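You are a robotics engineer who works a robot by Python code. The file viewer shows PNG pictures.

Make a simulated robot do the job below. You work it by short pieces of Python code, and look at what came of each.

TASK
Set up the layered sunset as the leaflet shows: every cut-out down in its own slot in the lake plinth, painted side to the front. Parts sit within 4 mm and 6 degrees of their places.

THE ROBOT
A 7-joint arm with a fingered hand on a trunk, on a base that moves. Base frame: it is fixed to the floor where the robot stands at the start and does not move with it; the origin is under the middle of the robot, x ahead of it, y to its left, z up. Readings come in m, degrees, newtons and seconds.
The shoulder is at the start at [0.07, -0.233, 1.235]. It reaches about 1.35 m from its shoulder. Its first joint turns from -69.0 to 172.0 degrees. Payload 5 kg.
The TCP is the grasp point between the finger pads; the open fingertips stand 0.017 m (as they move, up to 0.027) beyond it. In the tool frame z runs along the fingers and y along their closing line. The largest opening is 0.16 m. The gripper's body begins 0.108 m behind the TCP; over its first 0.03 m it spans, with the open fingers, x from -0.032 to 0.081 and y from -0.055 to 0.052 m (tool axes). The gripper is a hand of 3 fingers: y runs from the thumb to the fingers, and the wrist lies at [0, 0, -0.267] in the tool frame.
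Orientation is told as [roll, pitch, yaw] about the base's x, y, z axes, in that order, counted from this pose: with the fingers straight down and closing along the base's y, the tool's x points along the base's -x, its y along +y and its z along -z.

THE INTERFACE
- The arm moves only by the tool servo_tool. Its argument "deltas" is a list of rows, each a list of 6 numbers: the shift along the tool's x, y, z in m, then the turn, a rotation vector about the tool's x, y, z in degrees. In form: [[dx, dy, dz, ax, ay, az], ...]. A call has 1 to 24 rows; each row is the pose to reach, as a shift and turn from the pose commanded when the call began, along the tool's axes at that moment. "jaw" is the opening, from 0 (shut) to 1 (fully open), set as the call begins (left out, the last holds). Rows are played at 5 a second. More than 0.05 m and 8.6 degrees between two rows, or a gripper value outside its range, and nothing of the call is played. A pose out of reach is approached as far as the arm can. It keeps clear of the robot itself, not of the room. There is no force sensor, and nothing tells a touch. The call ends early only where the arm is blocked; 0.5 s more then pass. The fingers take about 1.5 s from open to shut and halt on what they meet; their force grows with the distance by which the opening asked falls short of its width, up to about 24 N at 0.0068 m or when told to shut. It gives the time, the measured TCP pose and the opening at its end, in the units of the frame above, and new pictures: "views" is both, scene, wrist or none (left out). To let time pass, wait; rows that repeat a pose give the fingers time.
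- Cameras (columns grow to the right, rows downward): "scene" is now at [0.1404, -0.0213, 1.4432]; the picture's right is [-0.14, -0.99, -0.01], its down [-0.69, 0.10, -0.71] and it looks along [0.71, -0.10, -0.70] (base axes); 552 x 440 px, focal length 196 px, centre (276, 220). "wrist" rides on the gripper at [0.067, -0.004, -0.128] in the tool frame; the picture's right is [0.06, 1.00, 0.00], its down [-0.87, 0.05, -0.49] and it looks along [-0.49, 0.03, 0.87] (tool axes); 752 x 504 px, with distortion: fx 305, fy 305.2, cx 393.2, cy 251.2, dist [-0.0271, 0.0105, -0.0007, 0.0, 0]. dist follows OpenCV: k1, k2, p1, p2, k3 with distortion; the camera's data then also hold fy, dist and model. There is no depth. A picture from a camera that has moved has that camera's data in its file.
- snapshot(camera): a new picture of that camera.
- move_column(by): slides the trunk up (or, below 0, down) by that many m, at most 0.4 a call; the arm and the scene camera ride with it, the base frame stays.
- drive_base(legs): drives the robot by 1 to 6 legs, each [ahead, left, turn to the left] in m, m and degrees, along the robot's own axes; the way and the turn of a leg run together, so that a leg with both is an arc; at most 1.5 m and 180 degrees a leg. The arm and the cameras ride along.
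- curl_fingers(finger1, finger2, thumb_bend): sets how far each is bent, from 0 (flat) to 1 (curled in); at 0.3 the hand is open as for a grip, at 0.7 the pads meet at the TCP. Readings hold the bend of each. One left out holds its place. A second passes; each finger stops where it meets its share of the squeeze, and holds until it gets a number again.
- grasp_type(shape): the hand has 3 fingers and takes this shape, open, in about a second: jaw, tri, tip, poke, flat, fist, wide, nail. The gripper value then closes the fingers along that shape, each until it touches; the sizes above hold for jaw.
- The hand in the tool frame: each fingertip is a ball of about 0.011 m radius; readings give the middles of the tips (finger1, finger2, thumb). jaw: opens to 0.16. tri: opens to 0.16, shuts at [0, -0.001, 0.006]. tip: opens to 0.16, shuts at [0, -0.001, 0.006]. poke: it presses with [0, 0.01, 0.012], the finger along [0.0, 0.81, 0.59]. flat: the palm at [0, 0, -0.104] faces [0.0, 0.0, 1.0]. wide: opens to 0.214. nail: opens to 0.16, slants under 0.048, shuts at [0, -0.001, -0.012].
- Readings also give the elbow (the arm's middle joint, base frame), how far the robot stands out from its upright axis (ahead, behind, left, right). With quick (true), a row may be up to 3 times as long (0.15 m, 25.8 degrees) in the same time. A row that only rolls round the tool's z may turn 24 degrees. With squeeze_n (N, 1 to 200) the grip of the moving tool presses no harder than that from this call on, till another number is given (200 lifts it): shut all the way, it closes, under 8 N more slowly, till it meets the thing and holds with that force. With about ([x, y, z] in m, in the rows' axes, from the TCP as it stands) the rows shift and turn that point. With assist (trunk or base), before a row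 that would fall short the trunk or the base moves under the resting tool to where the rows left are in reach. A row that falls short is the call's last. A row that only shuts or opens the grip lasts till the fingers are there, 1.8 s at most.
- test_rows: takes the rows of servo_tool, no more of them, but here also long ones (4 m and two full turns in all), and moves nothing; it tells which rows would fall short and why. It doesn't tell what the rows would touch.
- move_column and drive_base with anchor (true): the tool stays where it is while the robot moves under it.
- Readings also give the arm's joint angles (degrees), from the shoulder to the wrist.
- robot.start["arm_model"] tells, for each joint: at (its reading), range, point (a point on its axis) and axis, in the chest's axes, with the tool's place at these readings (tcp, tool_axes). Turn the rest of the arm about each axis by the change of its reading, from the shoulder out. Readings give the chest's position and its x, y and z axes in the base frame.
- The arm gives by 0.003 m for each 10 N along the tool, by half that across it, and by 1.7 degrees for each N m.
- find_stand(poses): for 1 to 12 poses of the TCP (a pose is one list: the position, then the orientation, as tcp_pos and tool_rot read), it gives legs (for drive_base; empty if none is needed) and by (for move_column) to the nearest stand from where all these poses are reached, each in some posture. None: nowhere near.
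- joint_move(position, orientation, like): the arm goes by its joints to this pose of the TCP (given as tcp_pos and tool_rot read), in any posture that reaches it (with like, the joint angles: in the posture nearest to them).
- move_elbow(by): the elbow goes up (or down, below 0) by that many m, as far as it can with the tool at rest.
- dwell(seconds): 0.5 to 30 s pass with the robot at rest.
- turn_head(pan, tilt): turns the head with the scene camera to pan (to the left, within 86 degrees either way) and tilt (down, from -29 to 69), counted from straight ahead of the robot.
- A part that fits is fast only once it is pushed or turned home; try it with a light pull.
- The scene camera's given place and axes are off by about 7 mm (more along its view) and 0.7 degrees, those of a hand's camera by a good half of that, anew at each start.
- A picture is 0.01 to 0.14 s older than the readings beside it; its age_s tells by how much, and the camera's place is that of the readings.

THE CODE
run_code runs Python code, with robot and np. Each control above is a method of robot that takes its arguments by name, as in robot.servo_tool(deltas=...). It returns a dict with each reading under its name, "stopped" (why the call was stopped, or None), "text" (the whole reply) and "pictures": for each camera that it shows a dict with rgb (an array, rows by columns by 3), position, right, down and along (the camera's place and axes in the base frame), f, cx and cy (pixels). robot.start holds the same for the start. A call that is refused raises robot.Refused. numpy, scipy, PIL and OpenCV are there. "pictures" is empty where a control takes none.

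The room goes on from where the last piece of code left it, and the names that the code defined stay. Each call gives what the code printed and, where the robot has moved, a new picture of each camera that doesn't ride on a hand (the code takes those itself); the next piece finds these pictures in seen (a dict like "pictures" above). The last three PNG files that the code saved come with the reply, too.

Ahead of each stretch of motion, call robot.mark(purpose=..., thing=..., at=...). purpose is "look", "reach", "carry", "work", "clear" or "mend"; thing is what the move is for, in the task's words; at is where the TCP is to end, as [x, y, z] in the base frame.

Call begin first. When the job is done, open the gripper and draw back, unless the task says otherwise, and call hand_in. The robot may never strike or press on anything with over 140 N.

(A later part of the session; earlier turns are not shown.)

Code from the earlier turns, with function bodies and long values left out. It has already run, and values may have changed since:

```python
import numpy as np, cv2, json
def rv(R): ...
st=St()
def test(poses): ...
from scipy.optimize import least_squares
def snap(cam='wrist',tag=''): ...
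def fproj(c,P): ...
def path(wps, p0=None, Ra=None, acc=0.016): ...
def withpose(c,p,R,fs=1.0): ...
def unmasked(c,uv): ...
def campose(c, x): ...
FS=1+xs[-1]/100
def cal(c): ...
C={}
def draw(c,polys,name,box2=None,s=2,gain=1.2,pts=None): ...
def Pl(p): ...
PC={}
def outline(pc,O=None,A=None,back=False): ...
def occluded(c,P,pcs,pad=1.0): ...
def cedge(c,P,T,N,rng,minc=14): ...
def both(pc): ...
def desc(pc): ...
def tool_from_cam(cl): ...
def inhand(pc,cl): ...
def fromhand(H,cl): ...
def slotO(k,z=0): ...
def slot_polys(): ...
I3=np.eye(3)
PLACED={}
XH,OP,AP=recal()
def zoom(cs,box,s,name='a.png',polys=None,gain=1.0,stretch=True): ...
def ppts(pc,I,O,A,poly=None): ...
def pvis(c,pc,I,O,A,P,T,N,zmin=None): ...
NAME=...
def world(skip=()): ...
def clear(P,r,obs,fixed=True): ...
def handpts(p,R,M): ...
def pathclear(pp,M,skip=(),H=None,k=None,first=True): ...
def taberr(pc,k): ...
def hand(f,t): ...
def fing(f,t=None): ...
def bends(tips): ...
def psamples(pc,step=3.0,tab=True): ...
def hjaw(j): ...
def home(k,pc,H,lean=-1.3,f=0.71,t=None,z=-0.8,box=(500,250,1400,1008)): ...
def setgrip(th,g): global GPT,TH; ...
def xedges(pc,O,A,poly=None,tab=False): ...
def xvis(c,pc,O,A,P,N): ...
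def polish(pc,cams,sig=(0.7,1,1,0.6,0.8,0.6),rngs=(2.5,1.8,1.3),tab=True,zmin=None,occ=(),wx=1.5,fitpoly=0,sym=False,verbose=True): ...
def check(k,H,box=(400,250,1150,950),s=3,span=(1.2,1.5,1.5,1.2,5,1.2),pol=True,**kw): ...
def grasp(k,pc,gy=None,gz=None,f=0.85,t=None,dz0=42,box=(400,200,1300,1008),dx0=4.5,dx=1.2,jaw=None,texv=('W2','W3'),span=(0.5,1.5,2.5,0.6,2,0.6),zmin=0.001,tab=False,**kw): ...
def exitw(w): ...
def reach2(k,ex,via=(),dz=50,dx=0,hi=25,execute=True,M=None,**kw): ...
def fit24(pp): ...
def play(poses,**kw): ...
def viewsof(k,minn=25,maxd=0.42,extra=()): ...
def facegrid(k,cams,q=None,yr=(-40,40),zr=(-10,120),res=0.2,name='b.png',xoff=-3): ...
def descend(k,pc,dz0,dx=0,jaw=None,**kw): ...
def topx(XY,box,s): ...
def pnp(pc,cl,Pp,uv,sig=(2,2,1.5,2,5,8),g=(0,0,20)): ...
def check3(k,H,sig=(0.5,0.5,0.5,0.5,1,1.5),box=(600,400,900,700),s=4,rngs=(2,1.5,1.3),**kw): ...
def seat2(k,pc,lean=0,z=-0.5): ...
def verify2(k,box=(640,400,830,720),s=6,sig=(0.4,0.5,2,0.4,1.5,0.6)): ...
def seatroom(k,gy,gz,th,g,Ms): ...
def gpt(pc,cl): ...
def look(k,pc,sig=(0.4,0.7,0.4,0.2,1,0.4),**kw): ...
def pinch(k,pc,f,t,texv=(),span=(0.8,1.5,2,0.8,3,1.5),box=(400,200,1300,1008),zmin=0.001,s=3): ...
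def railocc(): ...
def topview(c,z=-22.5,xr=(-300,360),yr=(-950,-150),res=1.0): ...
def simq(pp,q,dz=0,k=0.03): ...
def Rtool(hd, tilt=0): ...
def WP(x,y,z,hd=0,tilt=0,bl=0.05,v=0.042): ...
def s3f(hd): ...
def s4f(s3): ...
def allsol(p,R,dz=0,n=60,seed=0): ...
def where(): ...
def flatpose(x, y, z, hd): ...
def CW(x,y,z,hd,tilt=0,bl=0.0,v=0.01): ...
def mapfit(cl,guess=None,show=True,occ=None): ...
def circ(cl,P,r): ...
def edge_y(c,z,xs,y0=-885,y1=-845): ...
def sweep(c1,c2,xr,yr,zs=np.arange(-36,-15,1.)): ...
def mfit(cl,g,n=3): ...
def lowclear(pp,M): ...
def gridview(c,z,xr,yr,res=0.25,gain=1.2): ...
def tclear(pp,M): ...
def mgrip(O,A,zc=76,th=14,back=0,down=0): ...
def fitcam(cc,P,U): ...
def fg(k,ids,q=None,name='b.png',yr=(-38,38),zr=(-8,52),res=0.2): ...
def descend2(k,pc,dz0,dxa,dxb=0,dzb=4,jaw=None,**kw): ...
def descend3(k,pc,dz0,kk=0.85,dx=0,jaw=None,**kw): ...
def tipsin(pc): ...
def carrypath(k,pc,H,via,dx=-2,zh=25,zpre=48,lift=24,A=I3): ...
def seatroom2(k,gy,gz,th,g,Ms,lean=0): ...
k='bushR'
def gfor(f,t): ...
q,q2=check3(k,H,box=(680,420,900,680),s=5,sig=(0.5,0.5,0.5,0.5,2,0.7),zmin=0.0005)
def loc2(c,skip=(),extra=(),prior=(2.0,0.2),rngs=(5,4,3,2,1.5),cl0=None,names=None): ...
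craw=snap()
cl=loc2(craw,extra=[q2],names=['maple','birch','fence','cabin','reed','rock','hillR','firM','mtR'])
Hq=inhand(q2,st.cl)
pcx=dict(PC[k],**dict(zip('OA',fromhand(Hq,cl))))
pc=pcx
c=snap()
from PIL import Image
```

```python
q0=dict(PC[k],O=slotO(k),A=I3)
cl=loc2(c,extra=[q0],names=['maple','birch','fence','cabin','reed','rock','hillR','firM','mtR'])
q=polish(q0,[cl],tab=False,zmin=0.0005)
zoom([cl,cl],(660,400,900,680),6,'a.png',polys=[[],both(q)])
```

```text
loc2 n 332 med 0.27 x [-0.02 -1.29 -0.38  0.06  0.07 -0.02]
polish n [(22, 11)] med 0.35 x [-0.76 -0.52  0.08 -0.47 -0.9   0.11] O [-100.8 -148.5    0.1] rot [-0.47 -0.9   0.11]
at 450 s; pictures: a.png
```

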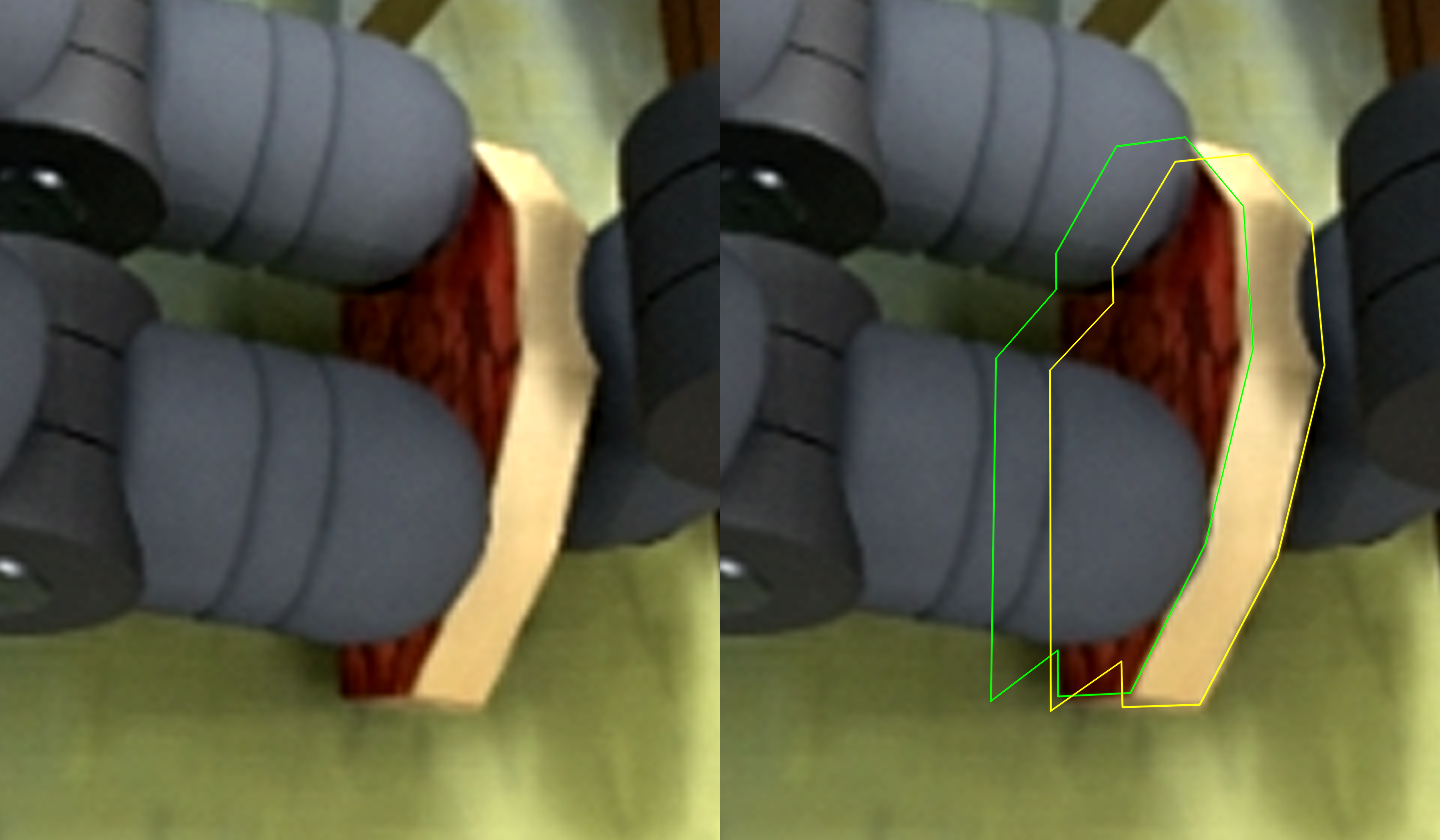

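```python
fing(0.745)
c=snap()
cl=loc2(c,extra=[q0],names=['maple','birch','fence','cabin','reed','rock','hillR','firM','mtR'])
q=polish(q0,[cl],tab=False,zmin=0.0005)
zoom([cl,cl],(660,400,900,680),6,'a.png',polys=[[],both(q0)])
PLACED[k]=dict(q0,k=k)
st.cl=cl
print(st.p,st.R,st.last['tool_rot'],st.last.get('joints'),st.last.keys())
print(Pl(st.p))
```

```text
bend [0.75, 0.75, 0.62] tips [[0.0151, 0.0002, -0.0001], [-0.0145, -0.0004, 0.0], [0.0005, -0.0275, 0.0049]] w 0.0161 
loc2 n 344 med 0.33 x [ 0.12 -2.03 -0.29 -0.14  0.29 -0.1 ]
polish n [(28, 12)] med 0.41 x [-0.5  -0.05 -0.53 -0.06  0.29  0.14] O [-100.5 -148.1   -0.5] rot [-0.06  0.29  0.14]
[0.5156 0.0422 0.8931] [[ 0.098  -0.9297  0.3547]
 [-0.995  -0.0855  0.0502]
 [-0.0166 -0.3574 -0.9336]] [-21.0, -0.9, 95.7] None dict_keys(['stopped', 'text', 'clock', 'tcp_pos', 'tool_rot', 'gripper_width', 'shape', 'bend', 'fingertips', 'joint angles', 'elbow', 'trunk travel left (down, up)', 'robot x, y, heading', 'stands out', 'chest position', 'chest axes', 'head pan, tilt', 'pictures'])
[-116.9138 -150.6904   14.4054]
at 452 s; pictures: scene, a.png
```

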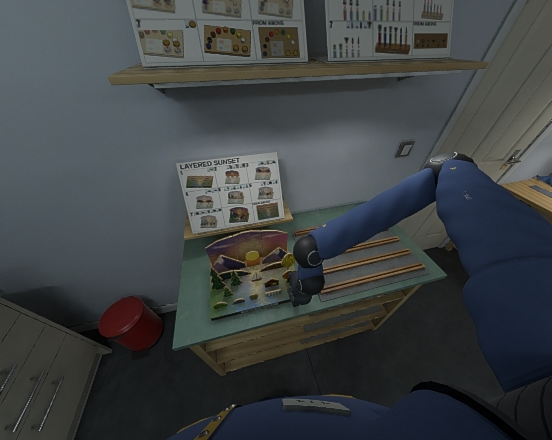

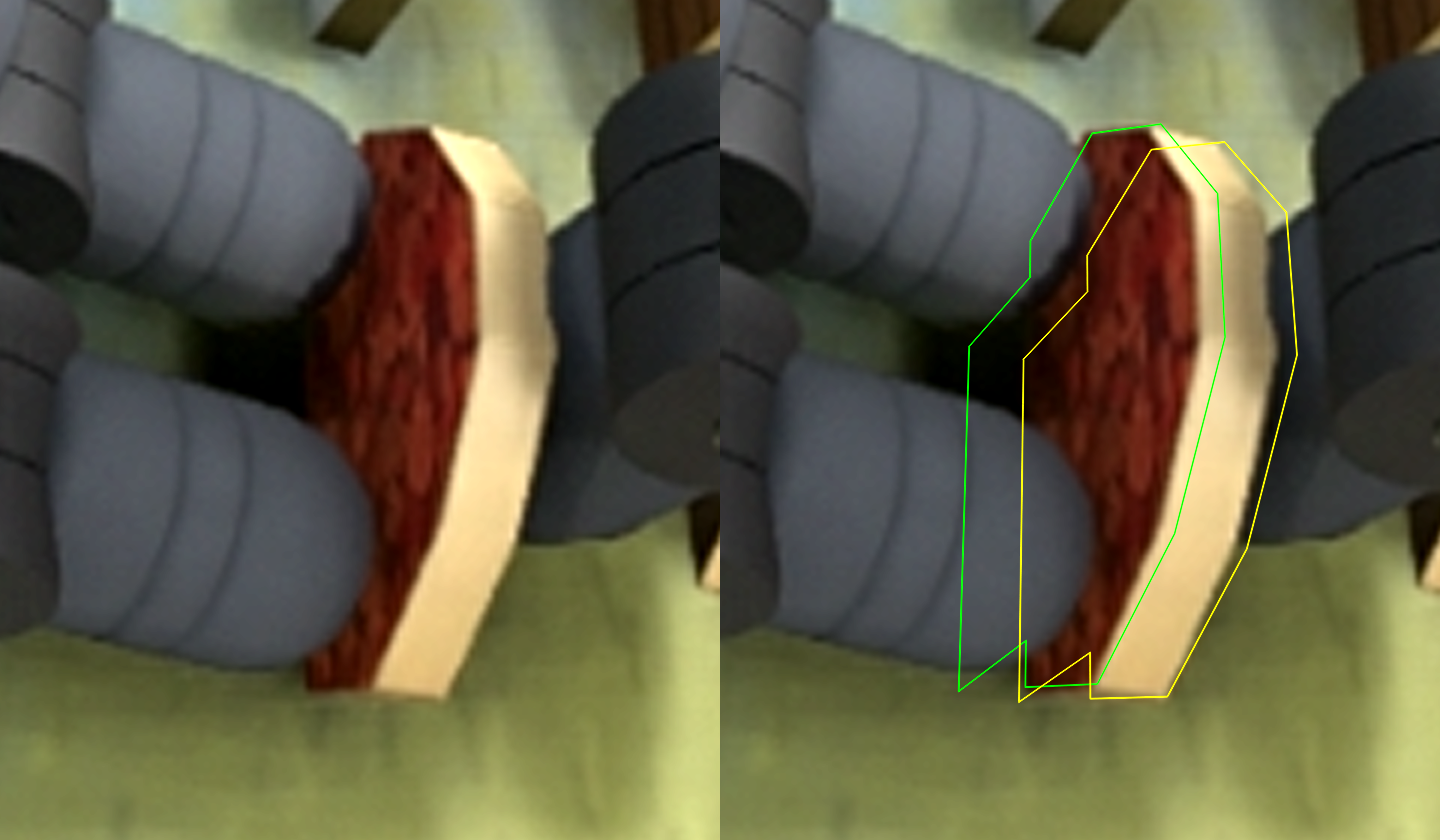

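```python
M=hand(*bends(st.last['fingertips']))
pt,Rt=tool_from_cam(cl)
print(Pl(pt),Pl(st.p))
for n in ['bushR','maple']:
    sk=tuple(x for x in PLACED if x!=n)
    print(n, [ (d,clear(*handpts(pt+AP@np.array(d)/1000,Rt,M),world(sk))) for d in [(0,0,0),(1,0,5),(1,0,12),(1,0,20),(0,0,30),(-10,-5,45)]])
print(st.last['joint angles'], st.last['elbow'], st.last['robot x, y, heading'], st.last['trunk travel left (down, up)'], st.last['head pan, tilt'])
print(OP,AP)
```

```text
[-114.9419 -149.601    12.5795] [-116.9138 -150.6904   14.4054]
bushR [((0, 0, 0), (np.float64(-0.3297011890773405), 'bushR')), ((1, 0, 5), (np.float64(0.6702988109226737), 'bushR')), ((1, 0, 12), (np.float64(0.6702988109226045), 'bushR')), ((1, 0, 20), (np.float64(1.1265765170012294), 'bushR')), ((0, 0, 30), (np.float64(6.325833930895826), 'bushR')), ((-10, -5, 45), (np.float64(18.156637543907546), 'bushR'))]
maple [((0, 0, 0), (np.float64(2.694329159869209), 'maple')), ((1, 0, 5), (np.float64(1.9399303392142269), 'maple')), ((1, 0, 12), (np.float64(3.3233311474079787), 'maple')), ((1, 0, 20), (np.float64(4.939670657889396), 'maple')), ((0, 0, 30), (np.float64(7.980882345068991), 'maple')), ((-10, -5, 45), (np.float64(21.314861723871324), 'maple'))]
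[83.7, 35.4, -120.8, 135.6, -67.2, -49.0, 0.1] [0.5407, -0.3511, 1.3849] [-0.0009, 0.1803, -0.0] [-0.846, 0.094] [-8.0, 44.4]
[0.6164 0.2041 0.8786] [[ 0.9947 -0.1029  0.0001]
 [ 0.1029  0.9947  0.0004]
 [-0.0002 -0.0004  1.    ]]
at 452 s; pictures: none, as the robot has not moved
```

```python
p1=path(exitw([(0.9,0,14,0.004,0.008),(0,0,36,0.012,0.014),(-36,-18,72,0.0,0.03)]))
pathclear(p1,M)
end=OP+AP@np.array([-235,-245,205])/1000
p2=path([(end,st.R,0,0.04)],p0=p1[-1][0],Ra=st.R)
pathclear([p1[-1]]+p2,hjaw(1),first=False)
print(len(p1),len(p2)); print(test(p1+p2))
```

```text
hand  0:-2bushR 1:-2bushR 2:-1bushR 3:9bushR
hand  0:23maple
6 6
would fall short: row 6, 7, 8, 9, 10, 11, 12 (row 6: joint 4 at its end (1 is at the shoulder); short by 0.008 m and 0.0 degrees; the last pose is in reach with the trunk moved by -0.5 m; with assist the robot looks for a place from which the rows are in reach)
fingertips at the last pose, as now bent (base frame): [[0.408, -0.077, 1.082], [0.405, -0.047, 1.083], [0.434, -0.06, 1.087]]
at 452 s; pictures: scene
```

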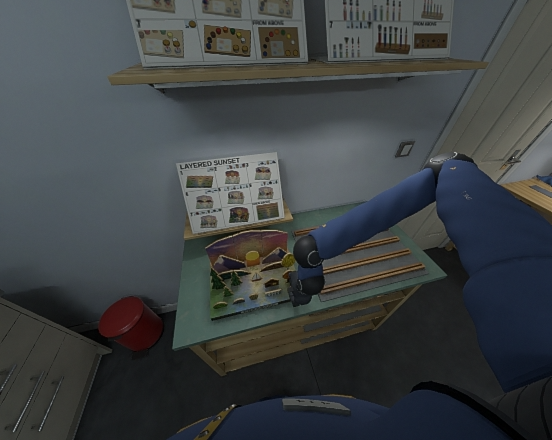

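```python
Rend=Rtool(0,6)
print(rv(st.R.T@Rtool(0,21)))
p1=path(exitw([(0.9,0,14,0.004,0.008),(0,0,36,0.012,0.014),(-16,-45,72,0.0,0.03)]))
pathclear(p1,M)
for e,tl in [((-170,-330,170),6),((-150,-330,170),6),((-160,-360,160),8),((-170,-360,160),3)]:
    end=OP+AP@np.array(e)/1000
    p2=path([(end,Rtool(0,tl),0,0.04)],p0=p1[-1][0],Ra=st.R)
    pathclear([p1[-1]]+p2,hjaw(1),first=False)
    print(e,tl,len(p1),len(p2)); print(test(p1+p2))
```

```text
[ 0.0293  0.8037 -0.613 ]
hand  0:-2bushR 1:-2bushR 2:-0bushR 3:11bushR 4:24maple
hand  0:19birch 1:22birch
(-170, -330, 170) 6 6 6
every row is in reach
fingertips at the last pose, as now bent (base frame): [[0.482, -0.155, 1.048], [0.479, -0.125, 1.048], [0.507, -0.137, 1.045]]
hand  0:19birch 1:21birch
(-150, -330, 170) 6 6 6
every row is in reach
fingertips at the last pose, as now bent (base frame): [[0.502, -0.153, 1.048], [0.499, -0.123, 1.048], [0.527, -0.135, 1.045]]
hand  0:19birch 1:21birch
(-160, -360, 160) 8 6 7
every row is in reach
fingertips at the last pose, as now bent (base frame): [[0.495, -0.184, 1.038], [0.492, -0.154, 1.038], [0.521, -0.166, 1.036]]
hand  0:19birch 1:21birch
(-170, -360, 160) 3 6 7
every row is in reach
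fingertips at the last pose, as now bent (base frame): [[0.485, -0.185, 1.037], [0.482, -0.155, 1.037], [0.51, -0.167, 1.034]]
at 452 s; pictures: scene
```

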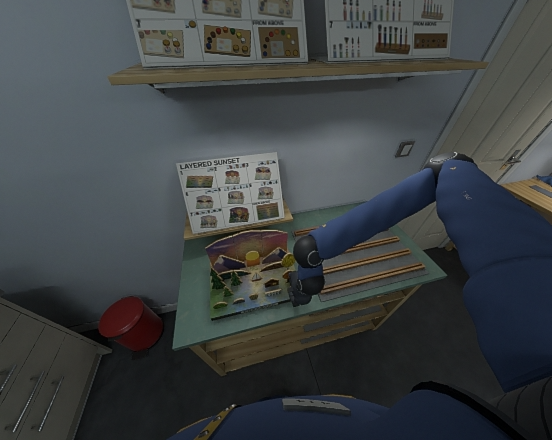

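```python
end=OP+AP@np.array((-170,-330,170))/1000
robot.mark(purpose='clear',thing=NAME[k],at=[float(x) for x in end])
o=play(p1,views='wrist')
if not st.bad:
    ca=o['wrist']
    play(path([(end,Rtool(0,6),0,0.04)]),jaw=1.0)
c=snap()
Image.fromarray(c['rgb']).rotate(180).resize((1504,1008),Image.BICUBIC).save('w.png')
Image.fromarray(ca['rgb']).rotate(180).resize((1504,1008),Image.BICUBIC).save('w0.png')
print(st.last['bend'],st.last['gripper_width'])
```

```text
t 453.4 p [ 0.5022 -0.0015  0.9645] err mm [-2.1  2.7 -0.6] deg [ 0.17 -0.12  0.18] w 0.0181
!! None clock: 455.1
tcp_pos: [0.5003, -0.0239, 0.976]
tool_rot: [-18.3, -0.7, 95.7]
gripper_width: 0.159
shape: jaw
bend: [0.3, 0.3, 0.3]
fingertips: [[0.0153, 0.0899, 0.0061], [-0.0152, 0.0909, 0.0065], [-0.0001, -0.0923, 0.0048]]
joint angles: [112.6, 32.2, -146.3, 144.3, -45.4, -38.7, -1.7]
elbow: [0.5325, -0.3329, 1.6118]
out of reach, approached as far as the arm can: row 2 (row 2: joint 3, 4 at its end (1 is at the shoulder); short by 0.021 m and 2.0 degrees)
joints allow a turn about the tool's z of: [170.0, -160.0]
trunk travel left (down, up): [-0.841, 0.099]
robot x, y, heading: [-0.001, 0.1803, -0.0]
stands out: [0.625, 0.28, 0.28, 0.617]
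chest position: [0.0072, 0.1763, 1.4487]
chest axes: [[1.0, 0.0015, -0.0042], [-0.0015, 1.0, 0.0035], [0.0043, -0.0035, 1.0]]
head pan, tilt: [-8.0, 44.4] err [ 0.019   0.1177 -0.0728] [  1.9624 -12.173   -0.2764]
[0.3, 0.3, 0.3] 0.159
at 455 s; pictures: scene, w.png, w0.png
```

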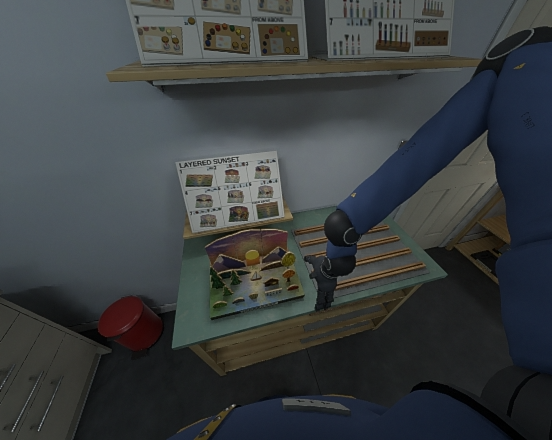

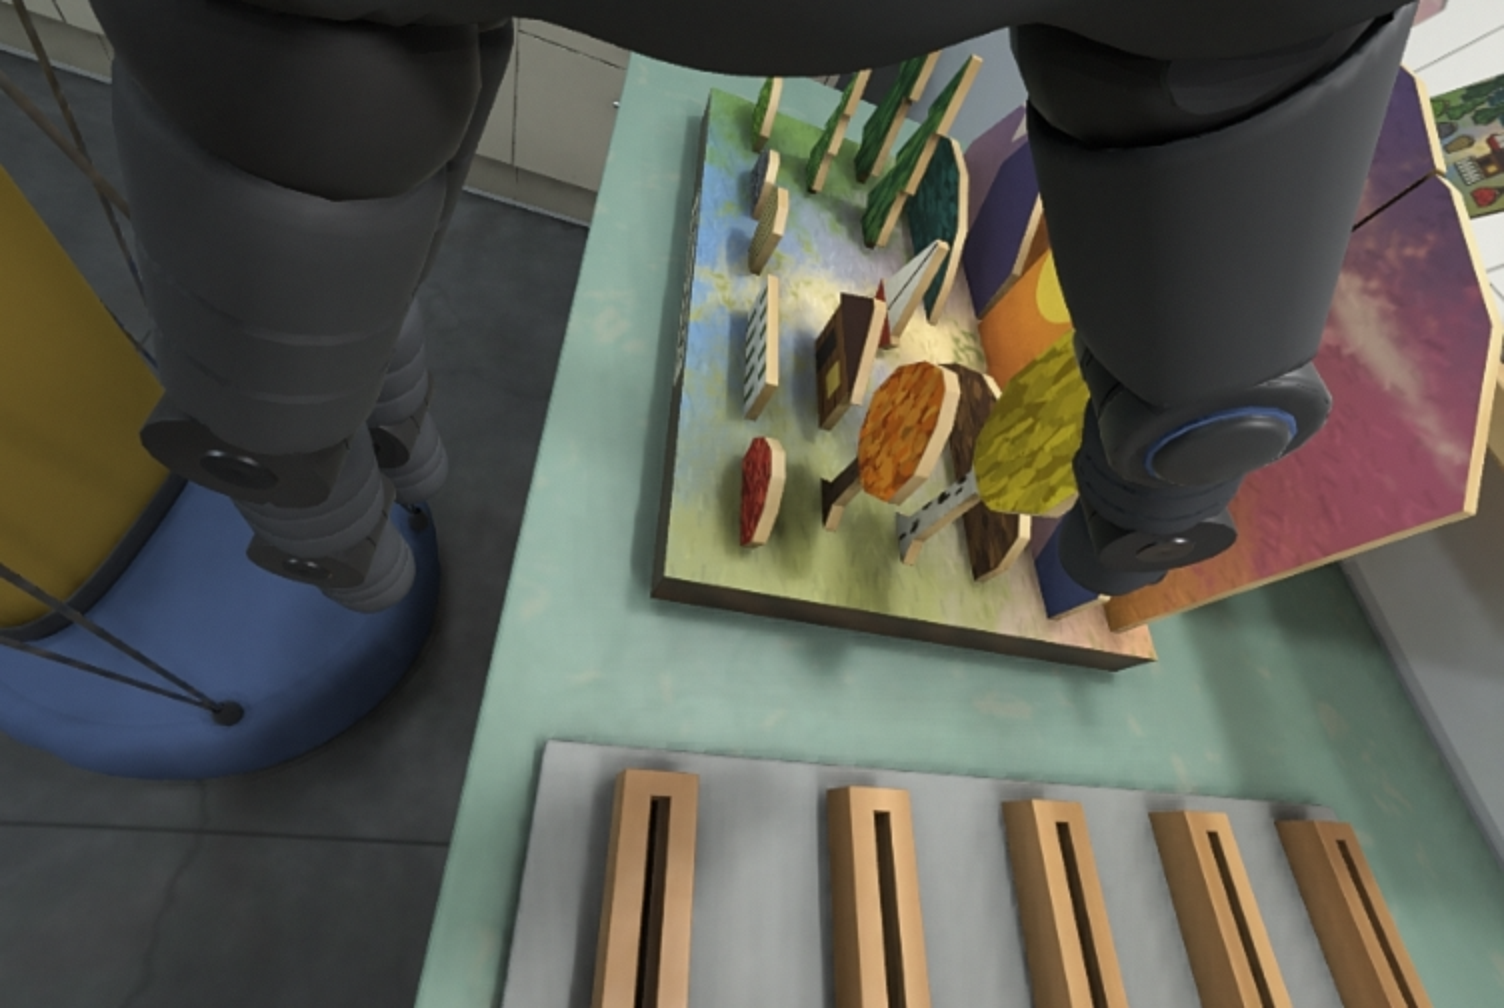

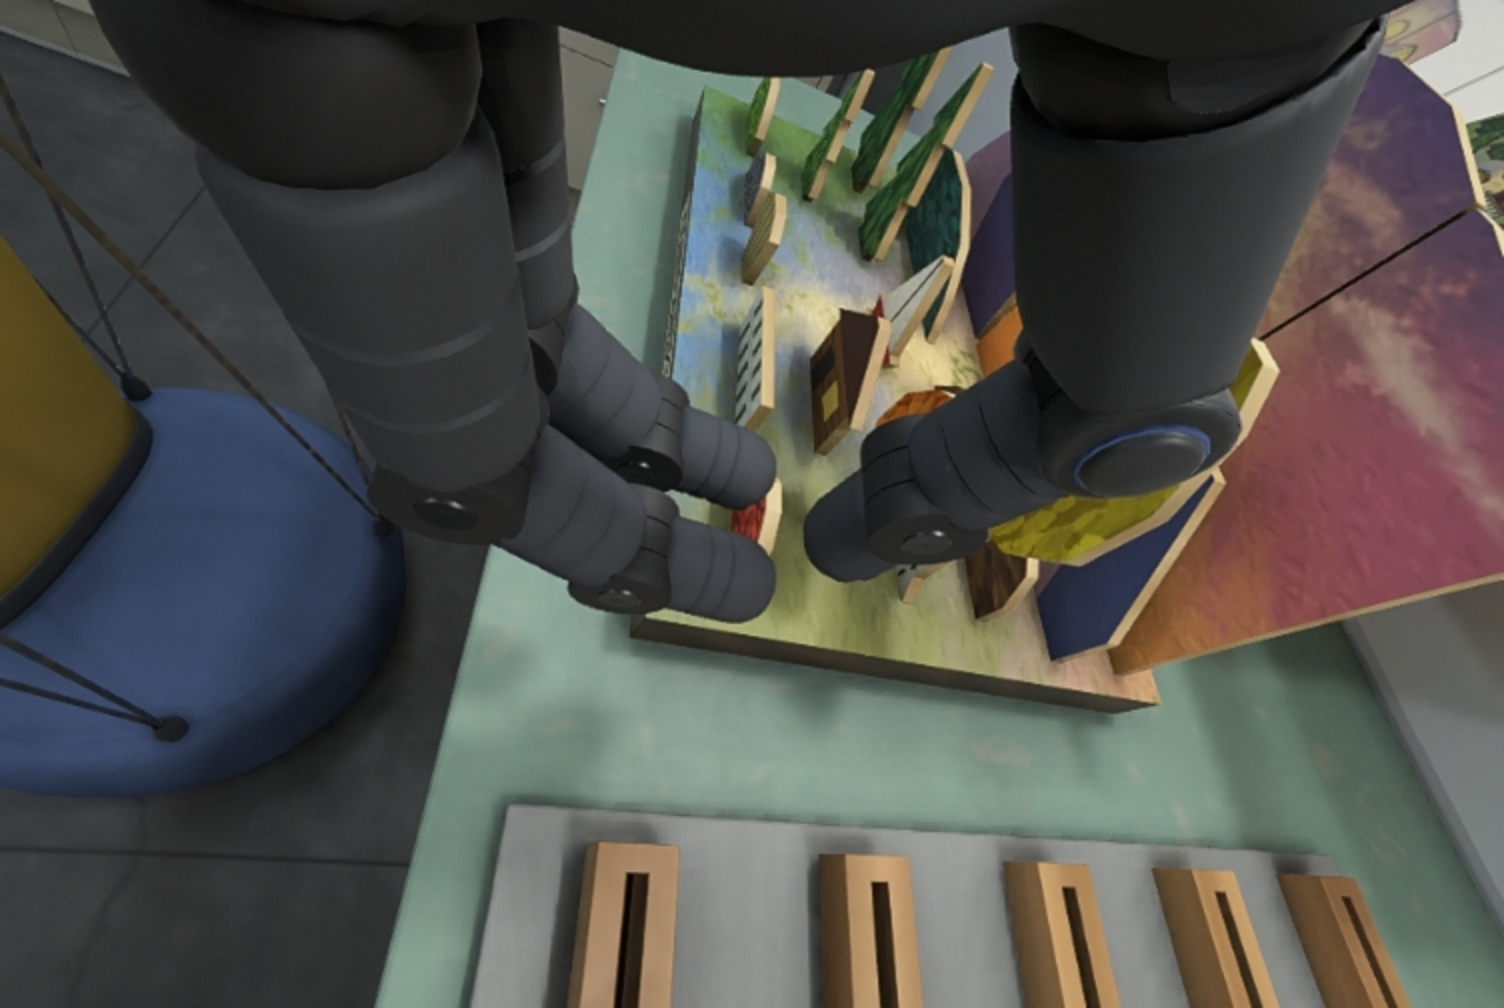

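```python
print(robot.test_rows(deltas=[[0,0,0,0,0,0]])['text'])
print(st.mp, [st.mp+st.mR@np.array(t) for t in st.last['fingertips']])
cl=loc2(c)
print('tool',Pl(tool_from_cam(cl)[0]),Pl(st.mp),'room',clear(*handpts(*tool_from_cam(cl),hjaw(1)),world()))
polys=[]
for n,q in PLACED.items():
    polys.append((outline(dict(q,h=0.01)),(0,255,0)))
draw(cl,polys,'a.png',box2=(620,20,1504,720),s=4)
for n,q in PLACED.items():
    try:
        print(n,end=' ');polish(dict(q,O=slotO(n),A=I3),[cl],tab=False,zmin=0.0005,occ=[v for kk,v in PLACED.items() if kk!=n])
    except Exception as e: print('err',e)
```

```text
every row is in reach
fingertips at the last pose, as now bent (base frame): [[0.42, -0.047, 0.941], [0.417, -0.017, 0.941], [0.59, -0.016, 0.999]]
[ 0.5003 -0.0239  0.976 ] [array([ 0.4188, -0.047 ,  0.9418]), array([ 0.4149, -0.0167,  0.9415]), array([ 0.589 , -0.0152,  1.0004])]
loc2 n 922 med 0.21 x [-0.2  -0.79 -0.52  0.07 -0.04 -0.04]
tool [-138.2428 -215.7148   97.8604] [-138.9522 -214.8824   97.2692] room (np.float64(37.34070527039374), 'birch')
skyL numpy/_core/fromnumeric.py:3860: RuntimeWarning: Mean of empty slice.
  return _methods._mean(a, axis=axis, dtype=dtype,
numpy/_core/_methods.py:144: RuntimeWarning: invalid value encountered in scalar divide
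  ret = ret.dtype.type(ret / rcount)
polish n [(0, 0)] med nan x [0. 0. 0. 0. 0. 0.] O [100. 120.   0.] rot [0. 0. 0.]
skyM polish n [(30, 3)] med 0.16 x [ 0.16 -0.47  0.21 -0.18 -0.16  0.21] O [100.2  -0.5   0.2] rot [-0.18 -0.16  0.21]
skyR polish n [(160, 5)] med 0.13 x [ 0.21 -0.24  0.73  0.02 -0.27  0.03] O [ 100.2 -120.2    0.7] rot [ 0.02 -0.27  0.03]
sun polish n [(23, 0)] med 0.05 x [-0.19  0.41 -0.   -0.14 -0.22 -0.15] O [59.8 -7.6 -0. ] rot [-0.14 -0.22 -0.15]
mtL polish n [(67, 3)] med 0.09 x [-0.29  0.2   0.01  0.15 -0.21 -0.01] O [ 59.7 103.2   0. ] rot [ 0.15 -0.21 -0.01]
mtR polish n [(23, 6)] med 0.14 x [ 0.37 -0.84  0.35 -0.    0.23  0.16] O [  60.4 -112.8    0.4] rot [-0.    0.23  0.16]
hillL polish n [(93, 5)] med 0.14 x [-0.11  0.41  0.41 -0.97 -0.22 -0.24] O [19.9 88.4  0.4] rot [-0.97 -0.22 -0.24]
hillR polish n [(43, 8)] med 0.18 x [-0.11  0.07  0.43  0.09 -0.24 -0.28] O [ 19.9 -94.9   0.4] rot [ 0.09 -0.24 -0.28]
birch polish n [(80, 6)] med 0.18 x [-0.09  0.15  0.1   0.12 -0.06  0.01] O [ -20.1 -149.9    0.1] rot [ 0.12 -0.06  0.01]
firT polish n [(61, 6)] med 0.14 x [ 0.4  -0.14  0.91 -0.04 -0.19 -0.35] O [-19.6 149.9   0.9] rot [-0.04 -0.19 -0.35]
firM polish n [(98, 9)] med 0.12 x [ 0.27 -0.14  0.42  0.15 -0.34  0.45] O [-19.7  77.9   0.4] rot [ 0.15 -0.34  0.45]
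boat polish n [(71, 12)] med 0.18 x [ 0.13 -0.61  0.86  0.02 -0.17  0.17] O [-19.9  -8.6   0.9] rot [ 0.02 -0.17  0.17]
firS polish n [(78, 9)] med 0.13 x [-0.08  0.25  0.51 -0.06  0.1  -0.45] O [-60.1 116.2   0.5] rot [-0.06  0.1  -0.45]
cabin polish n [(76, 9)] med 0.12 x [ 0.56  0.19 -0.19 -0.14 -0.15  0.01] O [-59.4 -65.8  -0.2] rot [-0.14 -0.15  0.01]
maple polish n [(96, 17)] med 0.11 x [-0.71 -0.67  1.18 -0.01  0.02 -0.08] O [ -60.7 -140.7    1.2] rot [-0.01  0.02 -0.08]
bushG polish n [(31, 8)] med 0.11 x [-0.41  0.05  0.01 -0.    0.   -0.04] O [-100.4  148.     0. ] rot [-0.    0.   -0.04]
rock polish n [(31, 14)] med 0.15 x [0.22 0.11 0.38 0.47 0.12 0.04] O [-99.8  78.1   0.4] rot [0.47 0.12 0.04]
reed polish n [(53, 10)] med 0.12 x [ 0.13 -0.24 -0.1   0.64 -0.04 -0.13] O [-99.9  15.8  -0.1] rot [ 0.64 -0.04 -0.13]
fence polish n [(72, 6)] med 0.14 x [ 0.01  0.19  0.06  0.22 -0.16 -0.46] O [-100.   -65.8    0.1] rot [ 0.22 -0.16 -0.46]
bushR polish n [(48, 12)] med 0.12 x [ 0.09 -0.11 -0.29  0.03 -0.12  0.08] O [ -99.9 -148.1   -0.3] rot [ 0.03 -0.12  0.08]
at 455 s; pictures: scene, a.png
```

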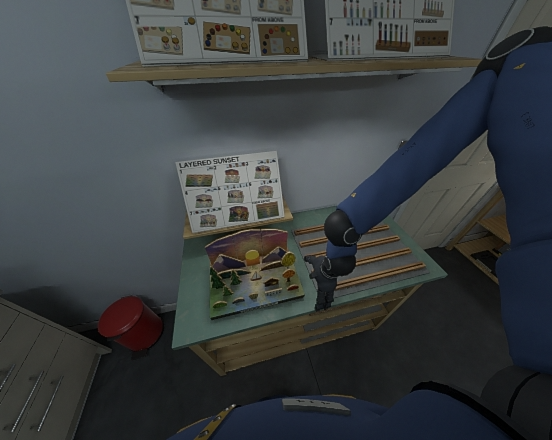

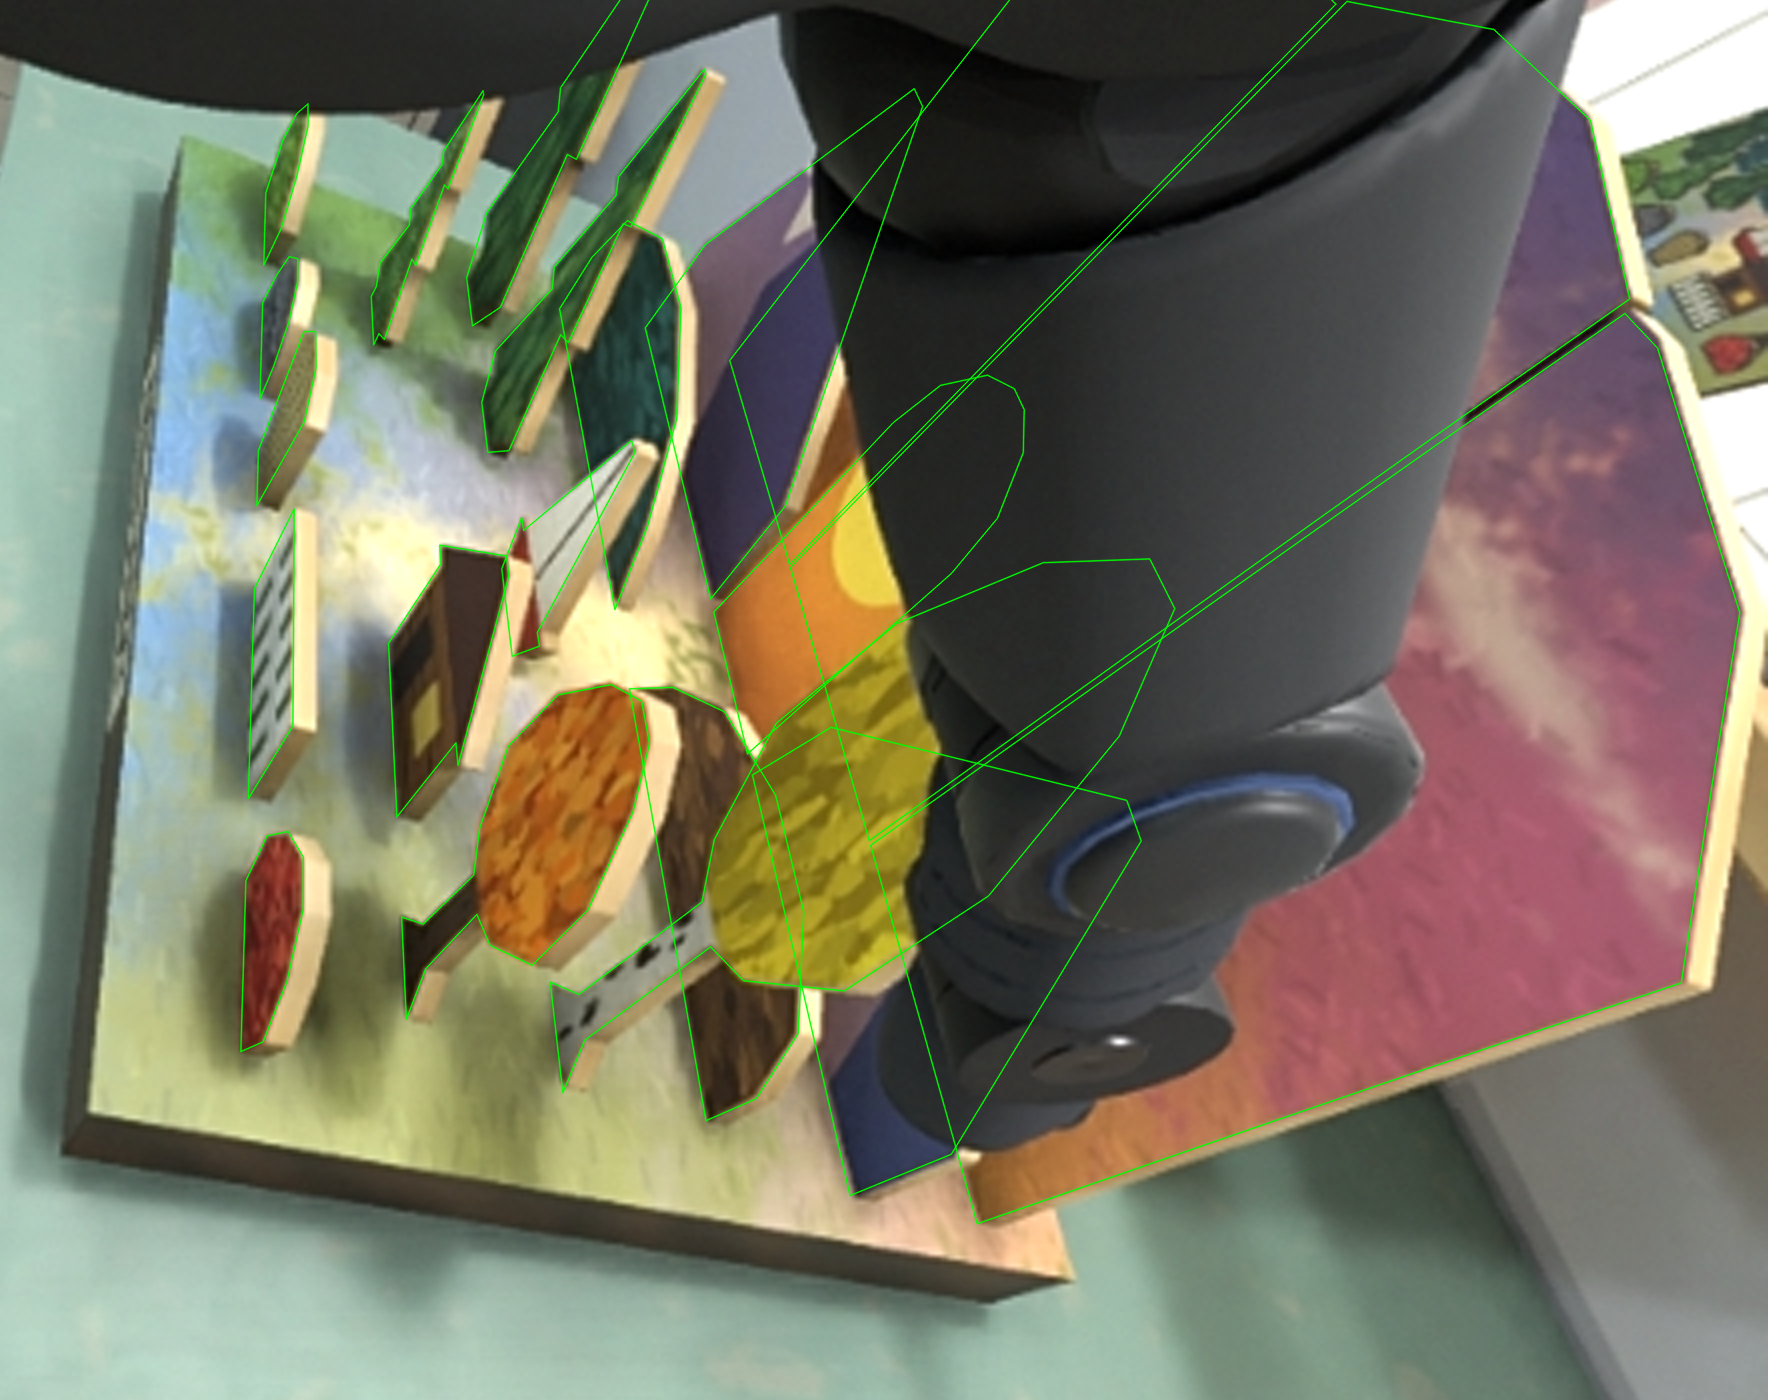

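```python
st.p,st.R=st.mp.copy(),st.mR.copy()
am=robot.start['arm_model']
sh=np.array(st.last['chest position'])+np.array(am['joints'][1]['point']) if isinstance(am,dict) and 'joints' in am else None
print(sh if sh is not None else am)
for e,tl in [((-150,-370,120),2),((-160,-380,130),0),((-170,-380,130),-3),((-150,-400,140),3)]:
    end=OP+AP@np.array(e)/1000
    p2=path([(end,Rtool(0,tl),0,0.035)])
    pathclear(p2,hjaw(1))
    print(e,tl,len(p2),test(p2))
    if sh is not None: print(np.round([np.linalg.norm(p-0.267*R[:,2]-sh) for p,R in [(st.p,st.R)]+p2],3))
```

```text
{'at': [-7.56, 120.49, 1.32, 94.86, -79.77, 29.12, 10.0], 'range': [[-66.0, 170.0], [-23.0, 147.0], [-147.0, 147.0], [2.0, 144.0], [-84.0, 84.0], [-115.0, 115.0], [-172.0, 172.0]], 'point': [[0.0669, -0.1375, 0.0016], [0.0669, -0.2255, 0.0021], [0.0779, -0.3701, 0.0878], [0.1411, -0.7072, 0.2836], [0.5645, -0.7039, 0.2379], [0.5728, -0.7501, 0.1561], [0.573, -0.7507, 0.1011]], 'axis': [[0.0, -1.0, 0.0063], [-0.9916, 0.0008, 0.1291], [0.0655, -0.8585, 0.5086], [0.0884, 0.5126, 0.854], [0.1494, -0.8545, 0.4975], [0.9849, 0.1733, 0.002], [0.0041, -0.0119, -0.9999]], 'slides': [False, False, False, False, False, False, False], 'tcp': [0.5738, -0.7532, -0.1106], 'tool_axes': [[-1.0, 0.0003, -0.0041], [0.0003, 0.9999, -0.0119], [0.0041, -0.0119, -0.9999]]}
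hand  
(-150, -370, 120) 2 6 every row is in reach
fingertips at the last pose, as now bent (base frame): [[0.418, -0.204, 0.988], [0.415, -0.174, 0.988], [0.598, -0.17, 0.996]]
hand  
(-160, -380, 130) 0 7 every row is in reach
fingertips at the last pose, as now bent (base frame): [[0.409, -0.215, 1.001], [0.406, -0.185, 1.001], [0.589, -0.181, 1.003]]
hand  
(-170, -380, 130) -3 7 every row is in reach
fingertips at the last pose, as now bent (base frame): [[0.399, -0.216, 1.006], [0.396, -0.186, 1.006], [0.578, -0.182, 0.998]]
hand  
(-150, -400, 140) 3 7 every row is in reach
fingertips at the last pose, as now bent (base frame): [[0.422, -0.234, 1.006], [0.419, -0.204, 1.006], [0.601, -0.2, 1.018]]
at 455 s; pictures: scene
```

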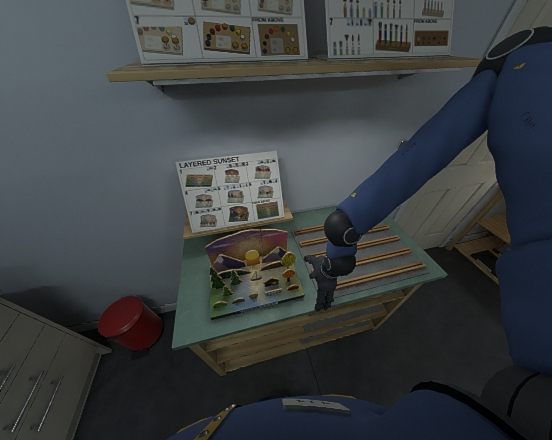

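```python
sh=np.array(st.last['chest position'])+np.array(am['point'][1])
end=OP+AP@np.array((-150,-390,120))/1000
p2=path([(end,Rtool(0,0),0,0.035)])
d=np.array([np.linalg.norm(p-0.267*R[:,2]-sh) for p,R in [(st.p,st.R)]+p2]);print(np.round(d,3))
pathclear(p2,hjaw(1));t=test(p2);print(t)
if np.all(np.diff(d)>0) and t.startswith('every'):
    robot.mark(purpose='clear',thing=NAME[k],at=[float(x) for x in end])
    play(p2)
c=snap();s=snap('scene')
Image.fromarray(c['rgb']).rotate(180).resize((1504,1008),Image.BICUBIC).save('w.png')
Image.fromarray(np.clip(s['rgb']*1.5,0,255).astype(np.uint8)).crop((165,140,345,335)).resize((1260,1365),Image.LANCZOS).save('s.png')
print(st.last['joint angles'])
```

```text
[0.409 0.412 0.421 0.434 0.451 0.469 0.486 0.494]
hand  
every row is in reach
fingertips at the last pose, as now bent (base frame): [[0.42, -0.224, 0.991], [0.417, -0.194, 0.991], [0.6, -0.19, 0.993]]
t 456.9 p [ 0.507  -0.1993  0.9974] err mm [-0.3 -0.1 -1.4] deg [ 0.46 -0.36  0.19] w 0.159
[107.5, 66.1, -125.5, 133.5, -70.7, -8.5, -32.1]
at 457 s; pictures: scene, w.png, s.png
```

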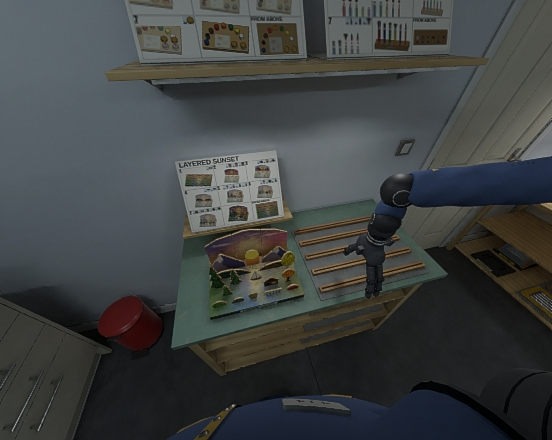

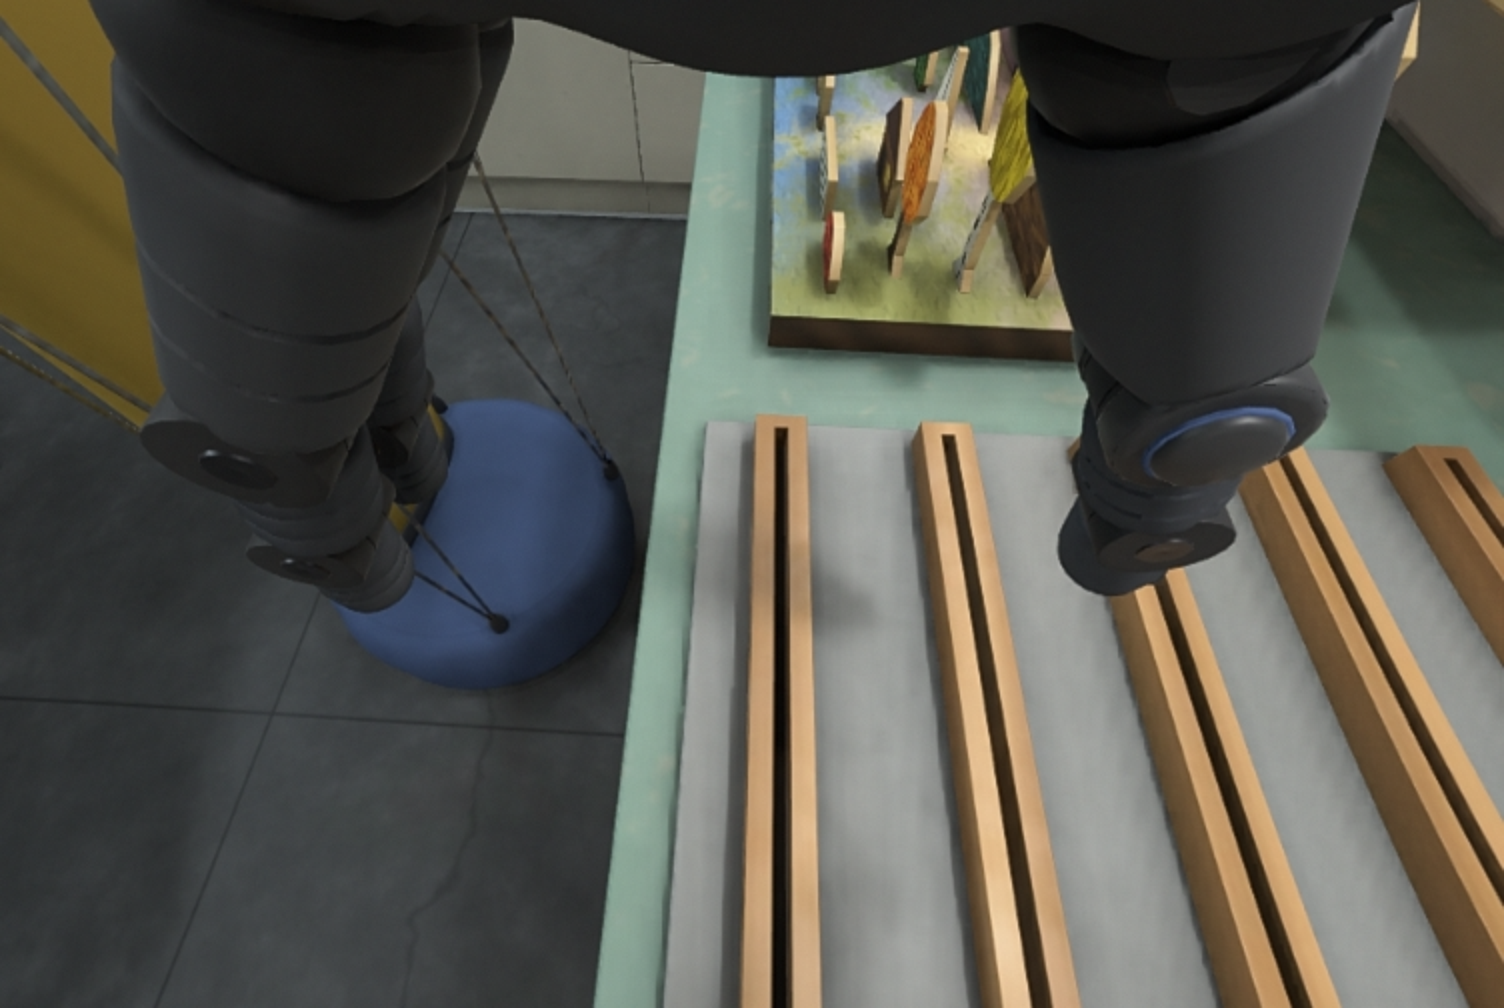

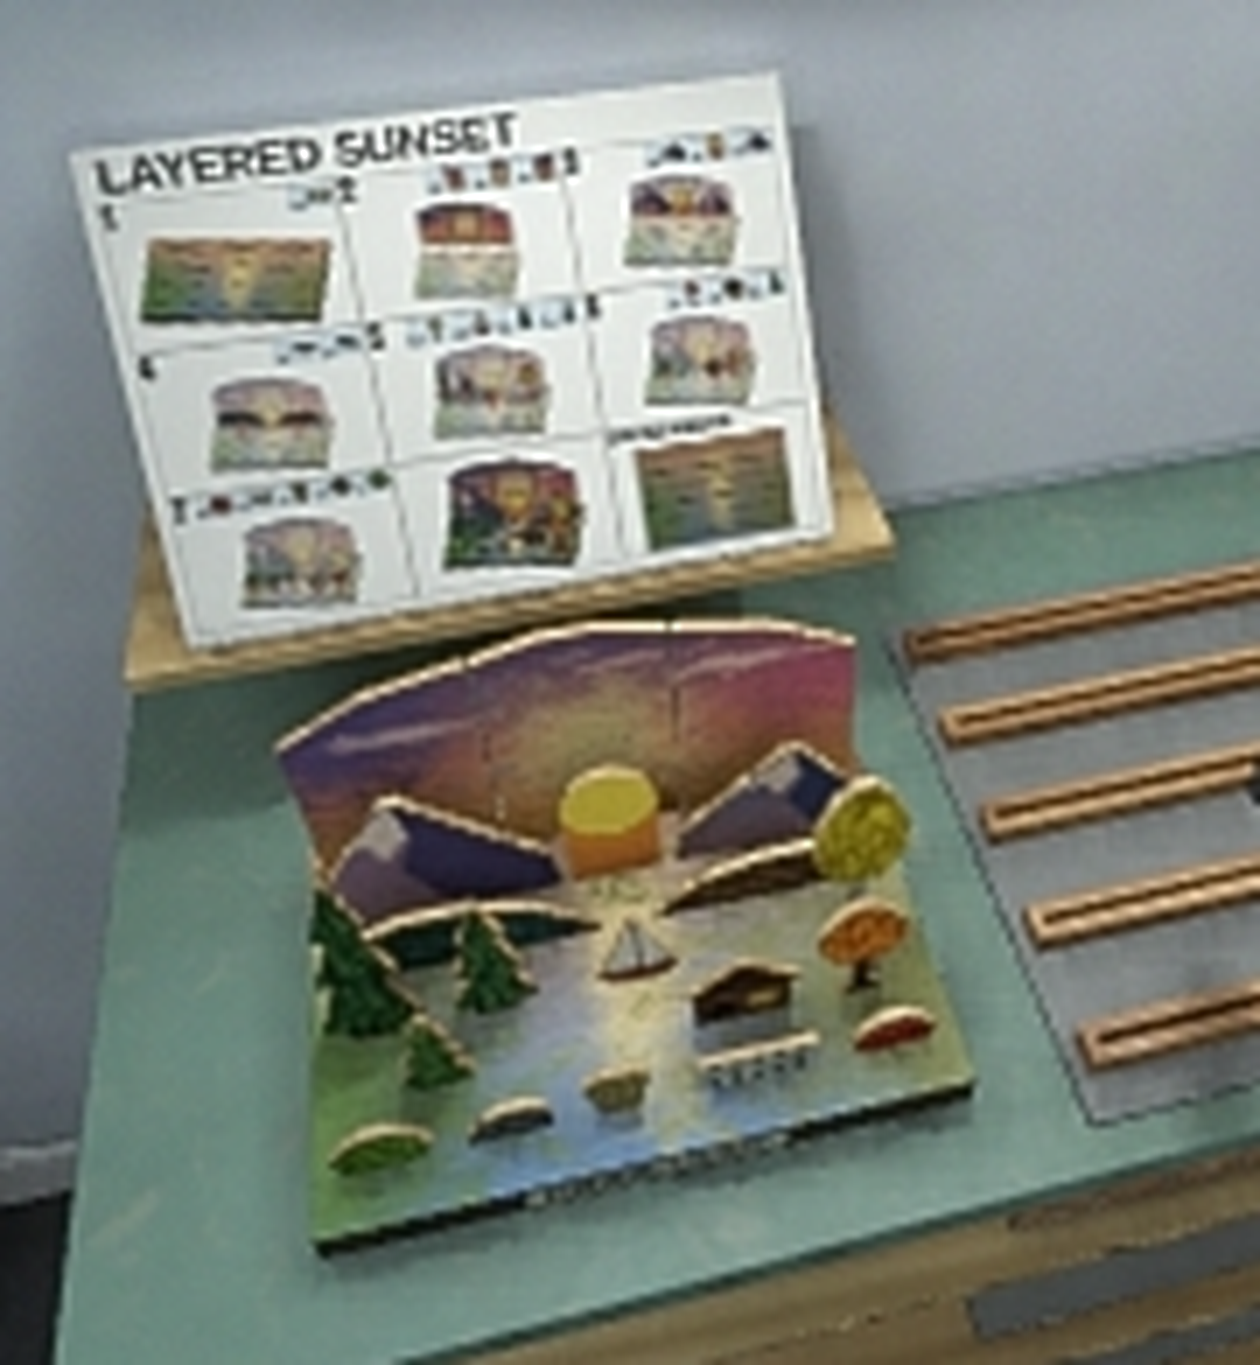

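Request:
hand_in()

```text
Handed in.
```

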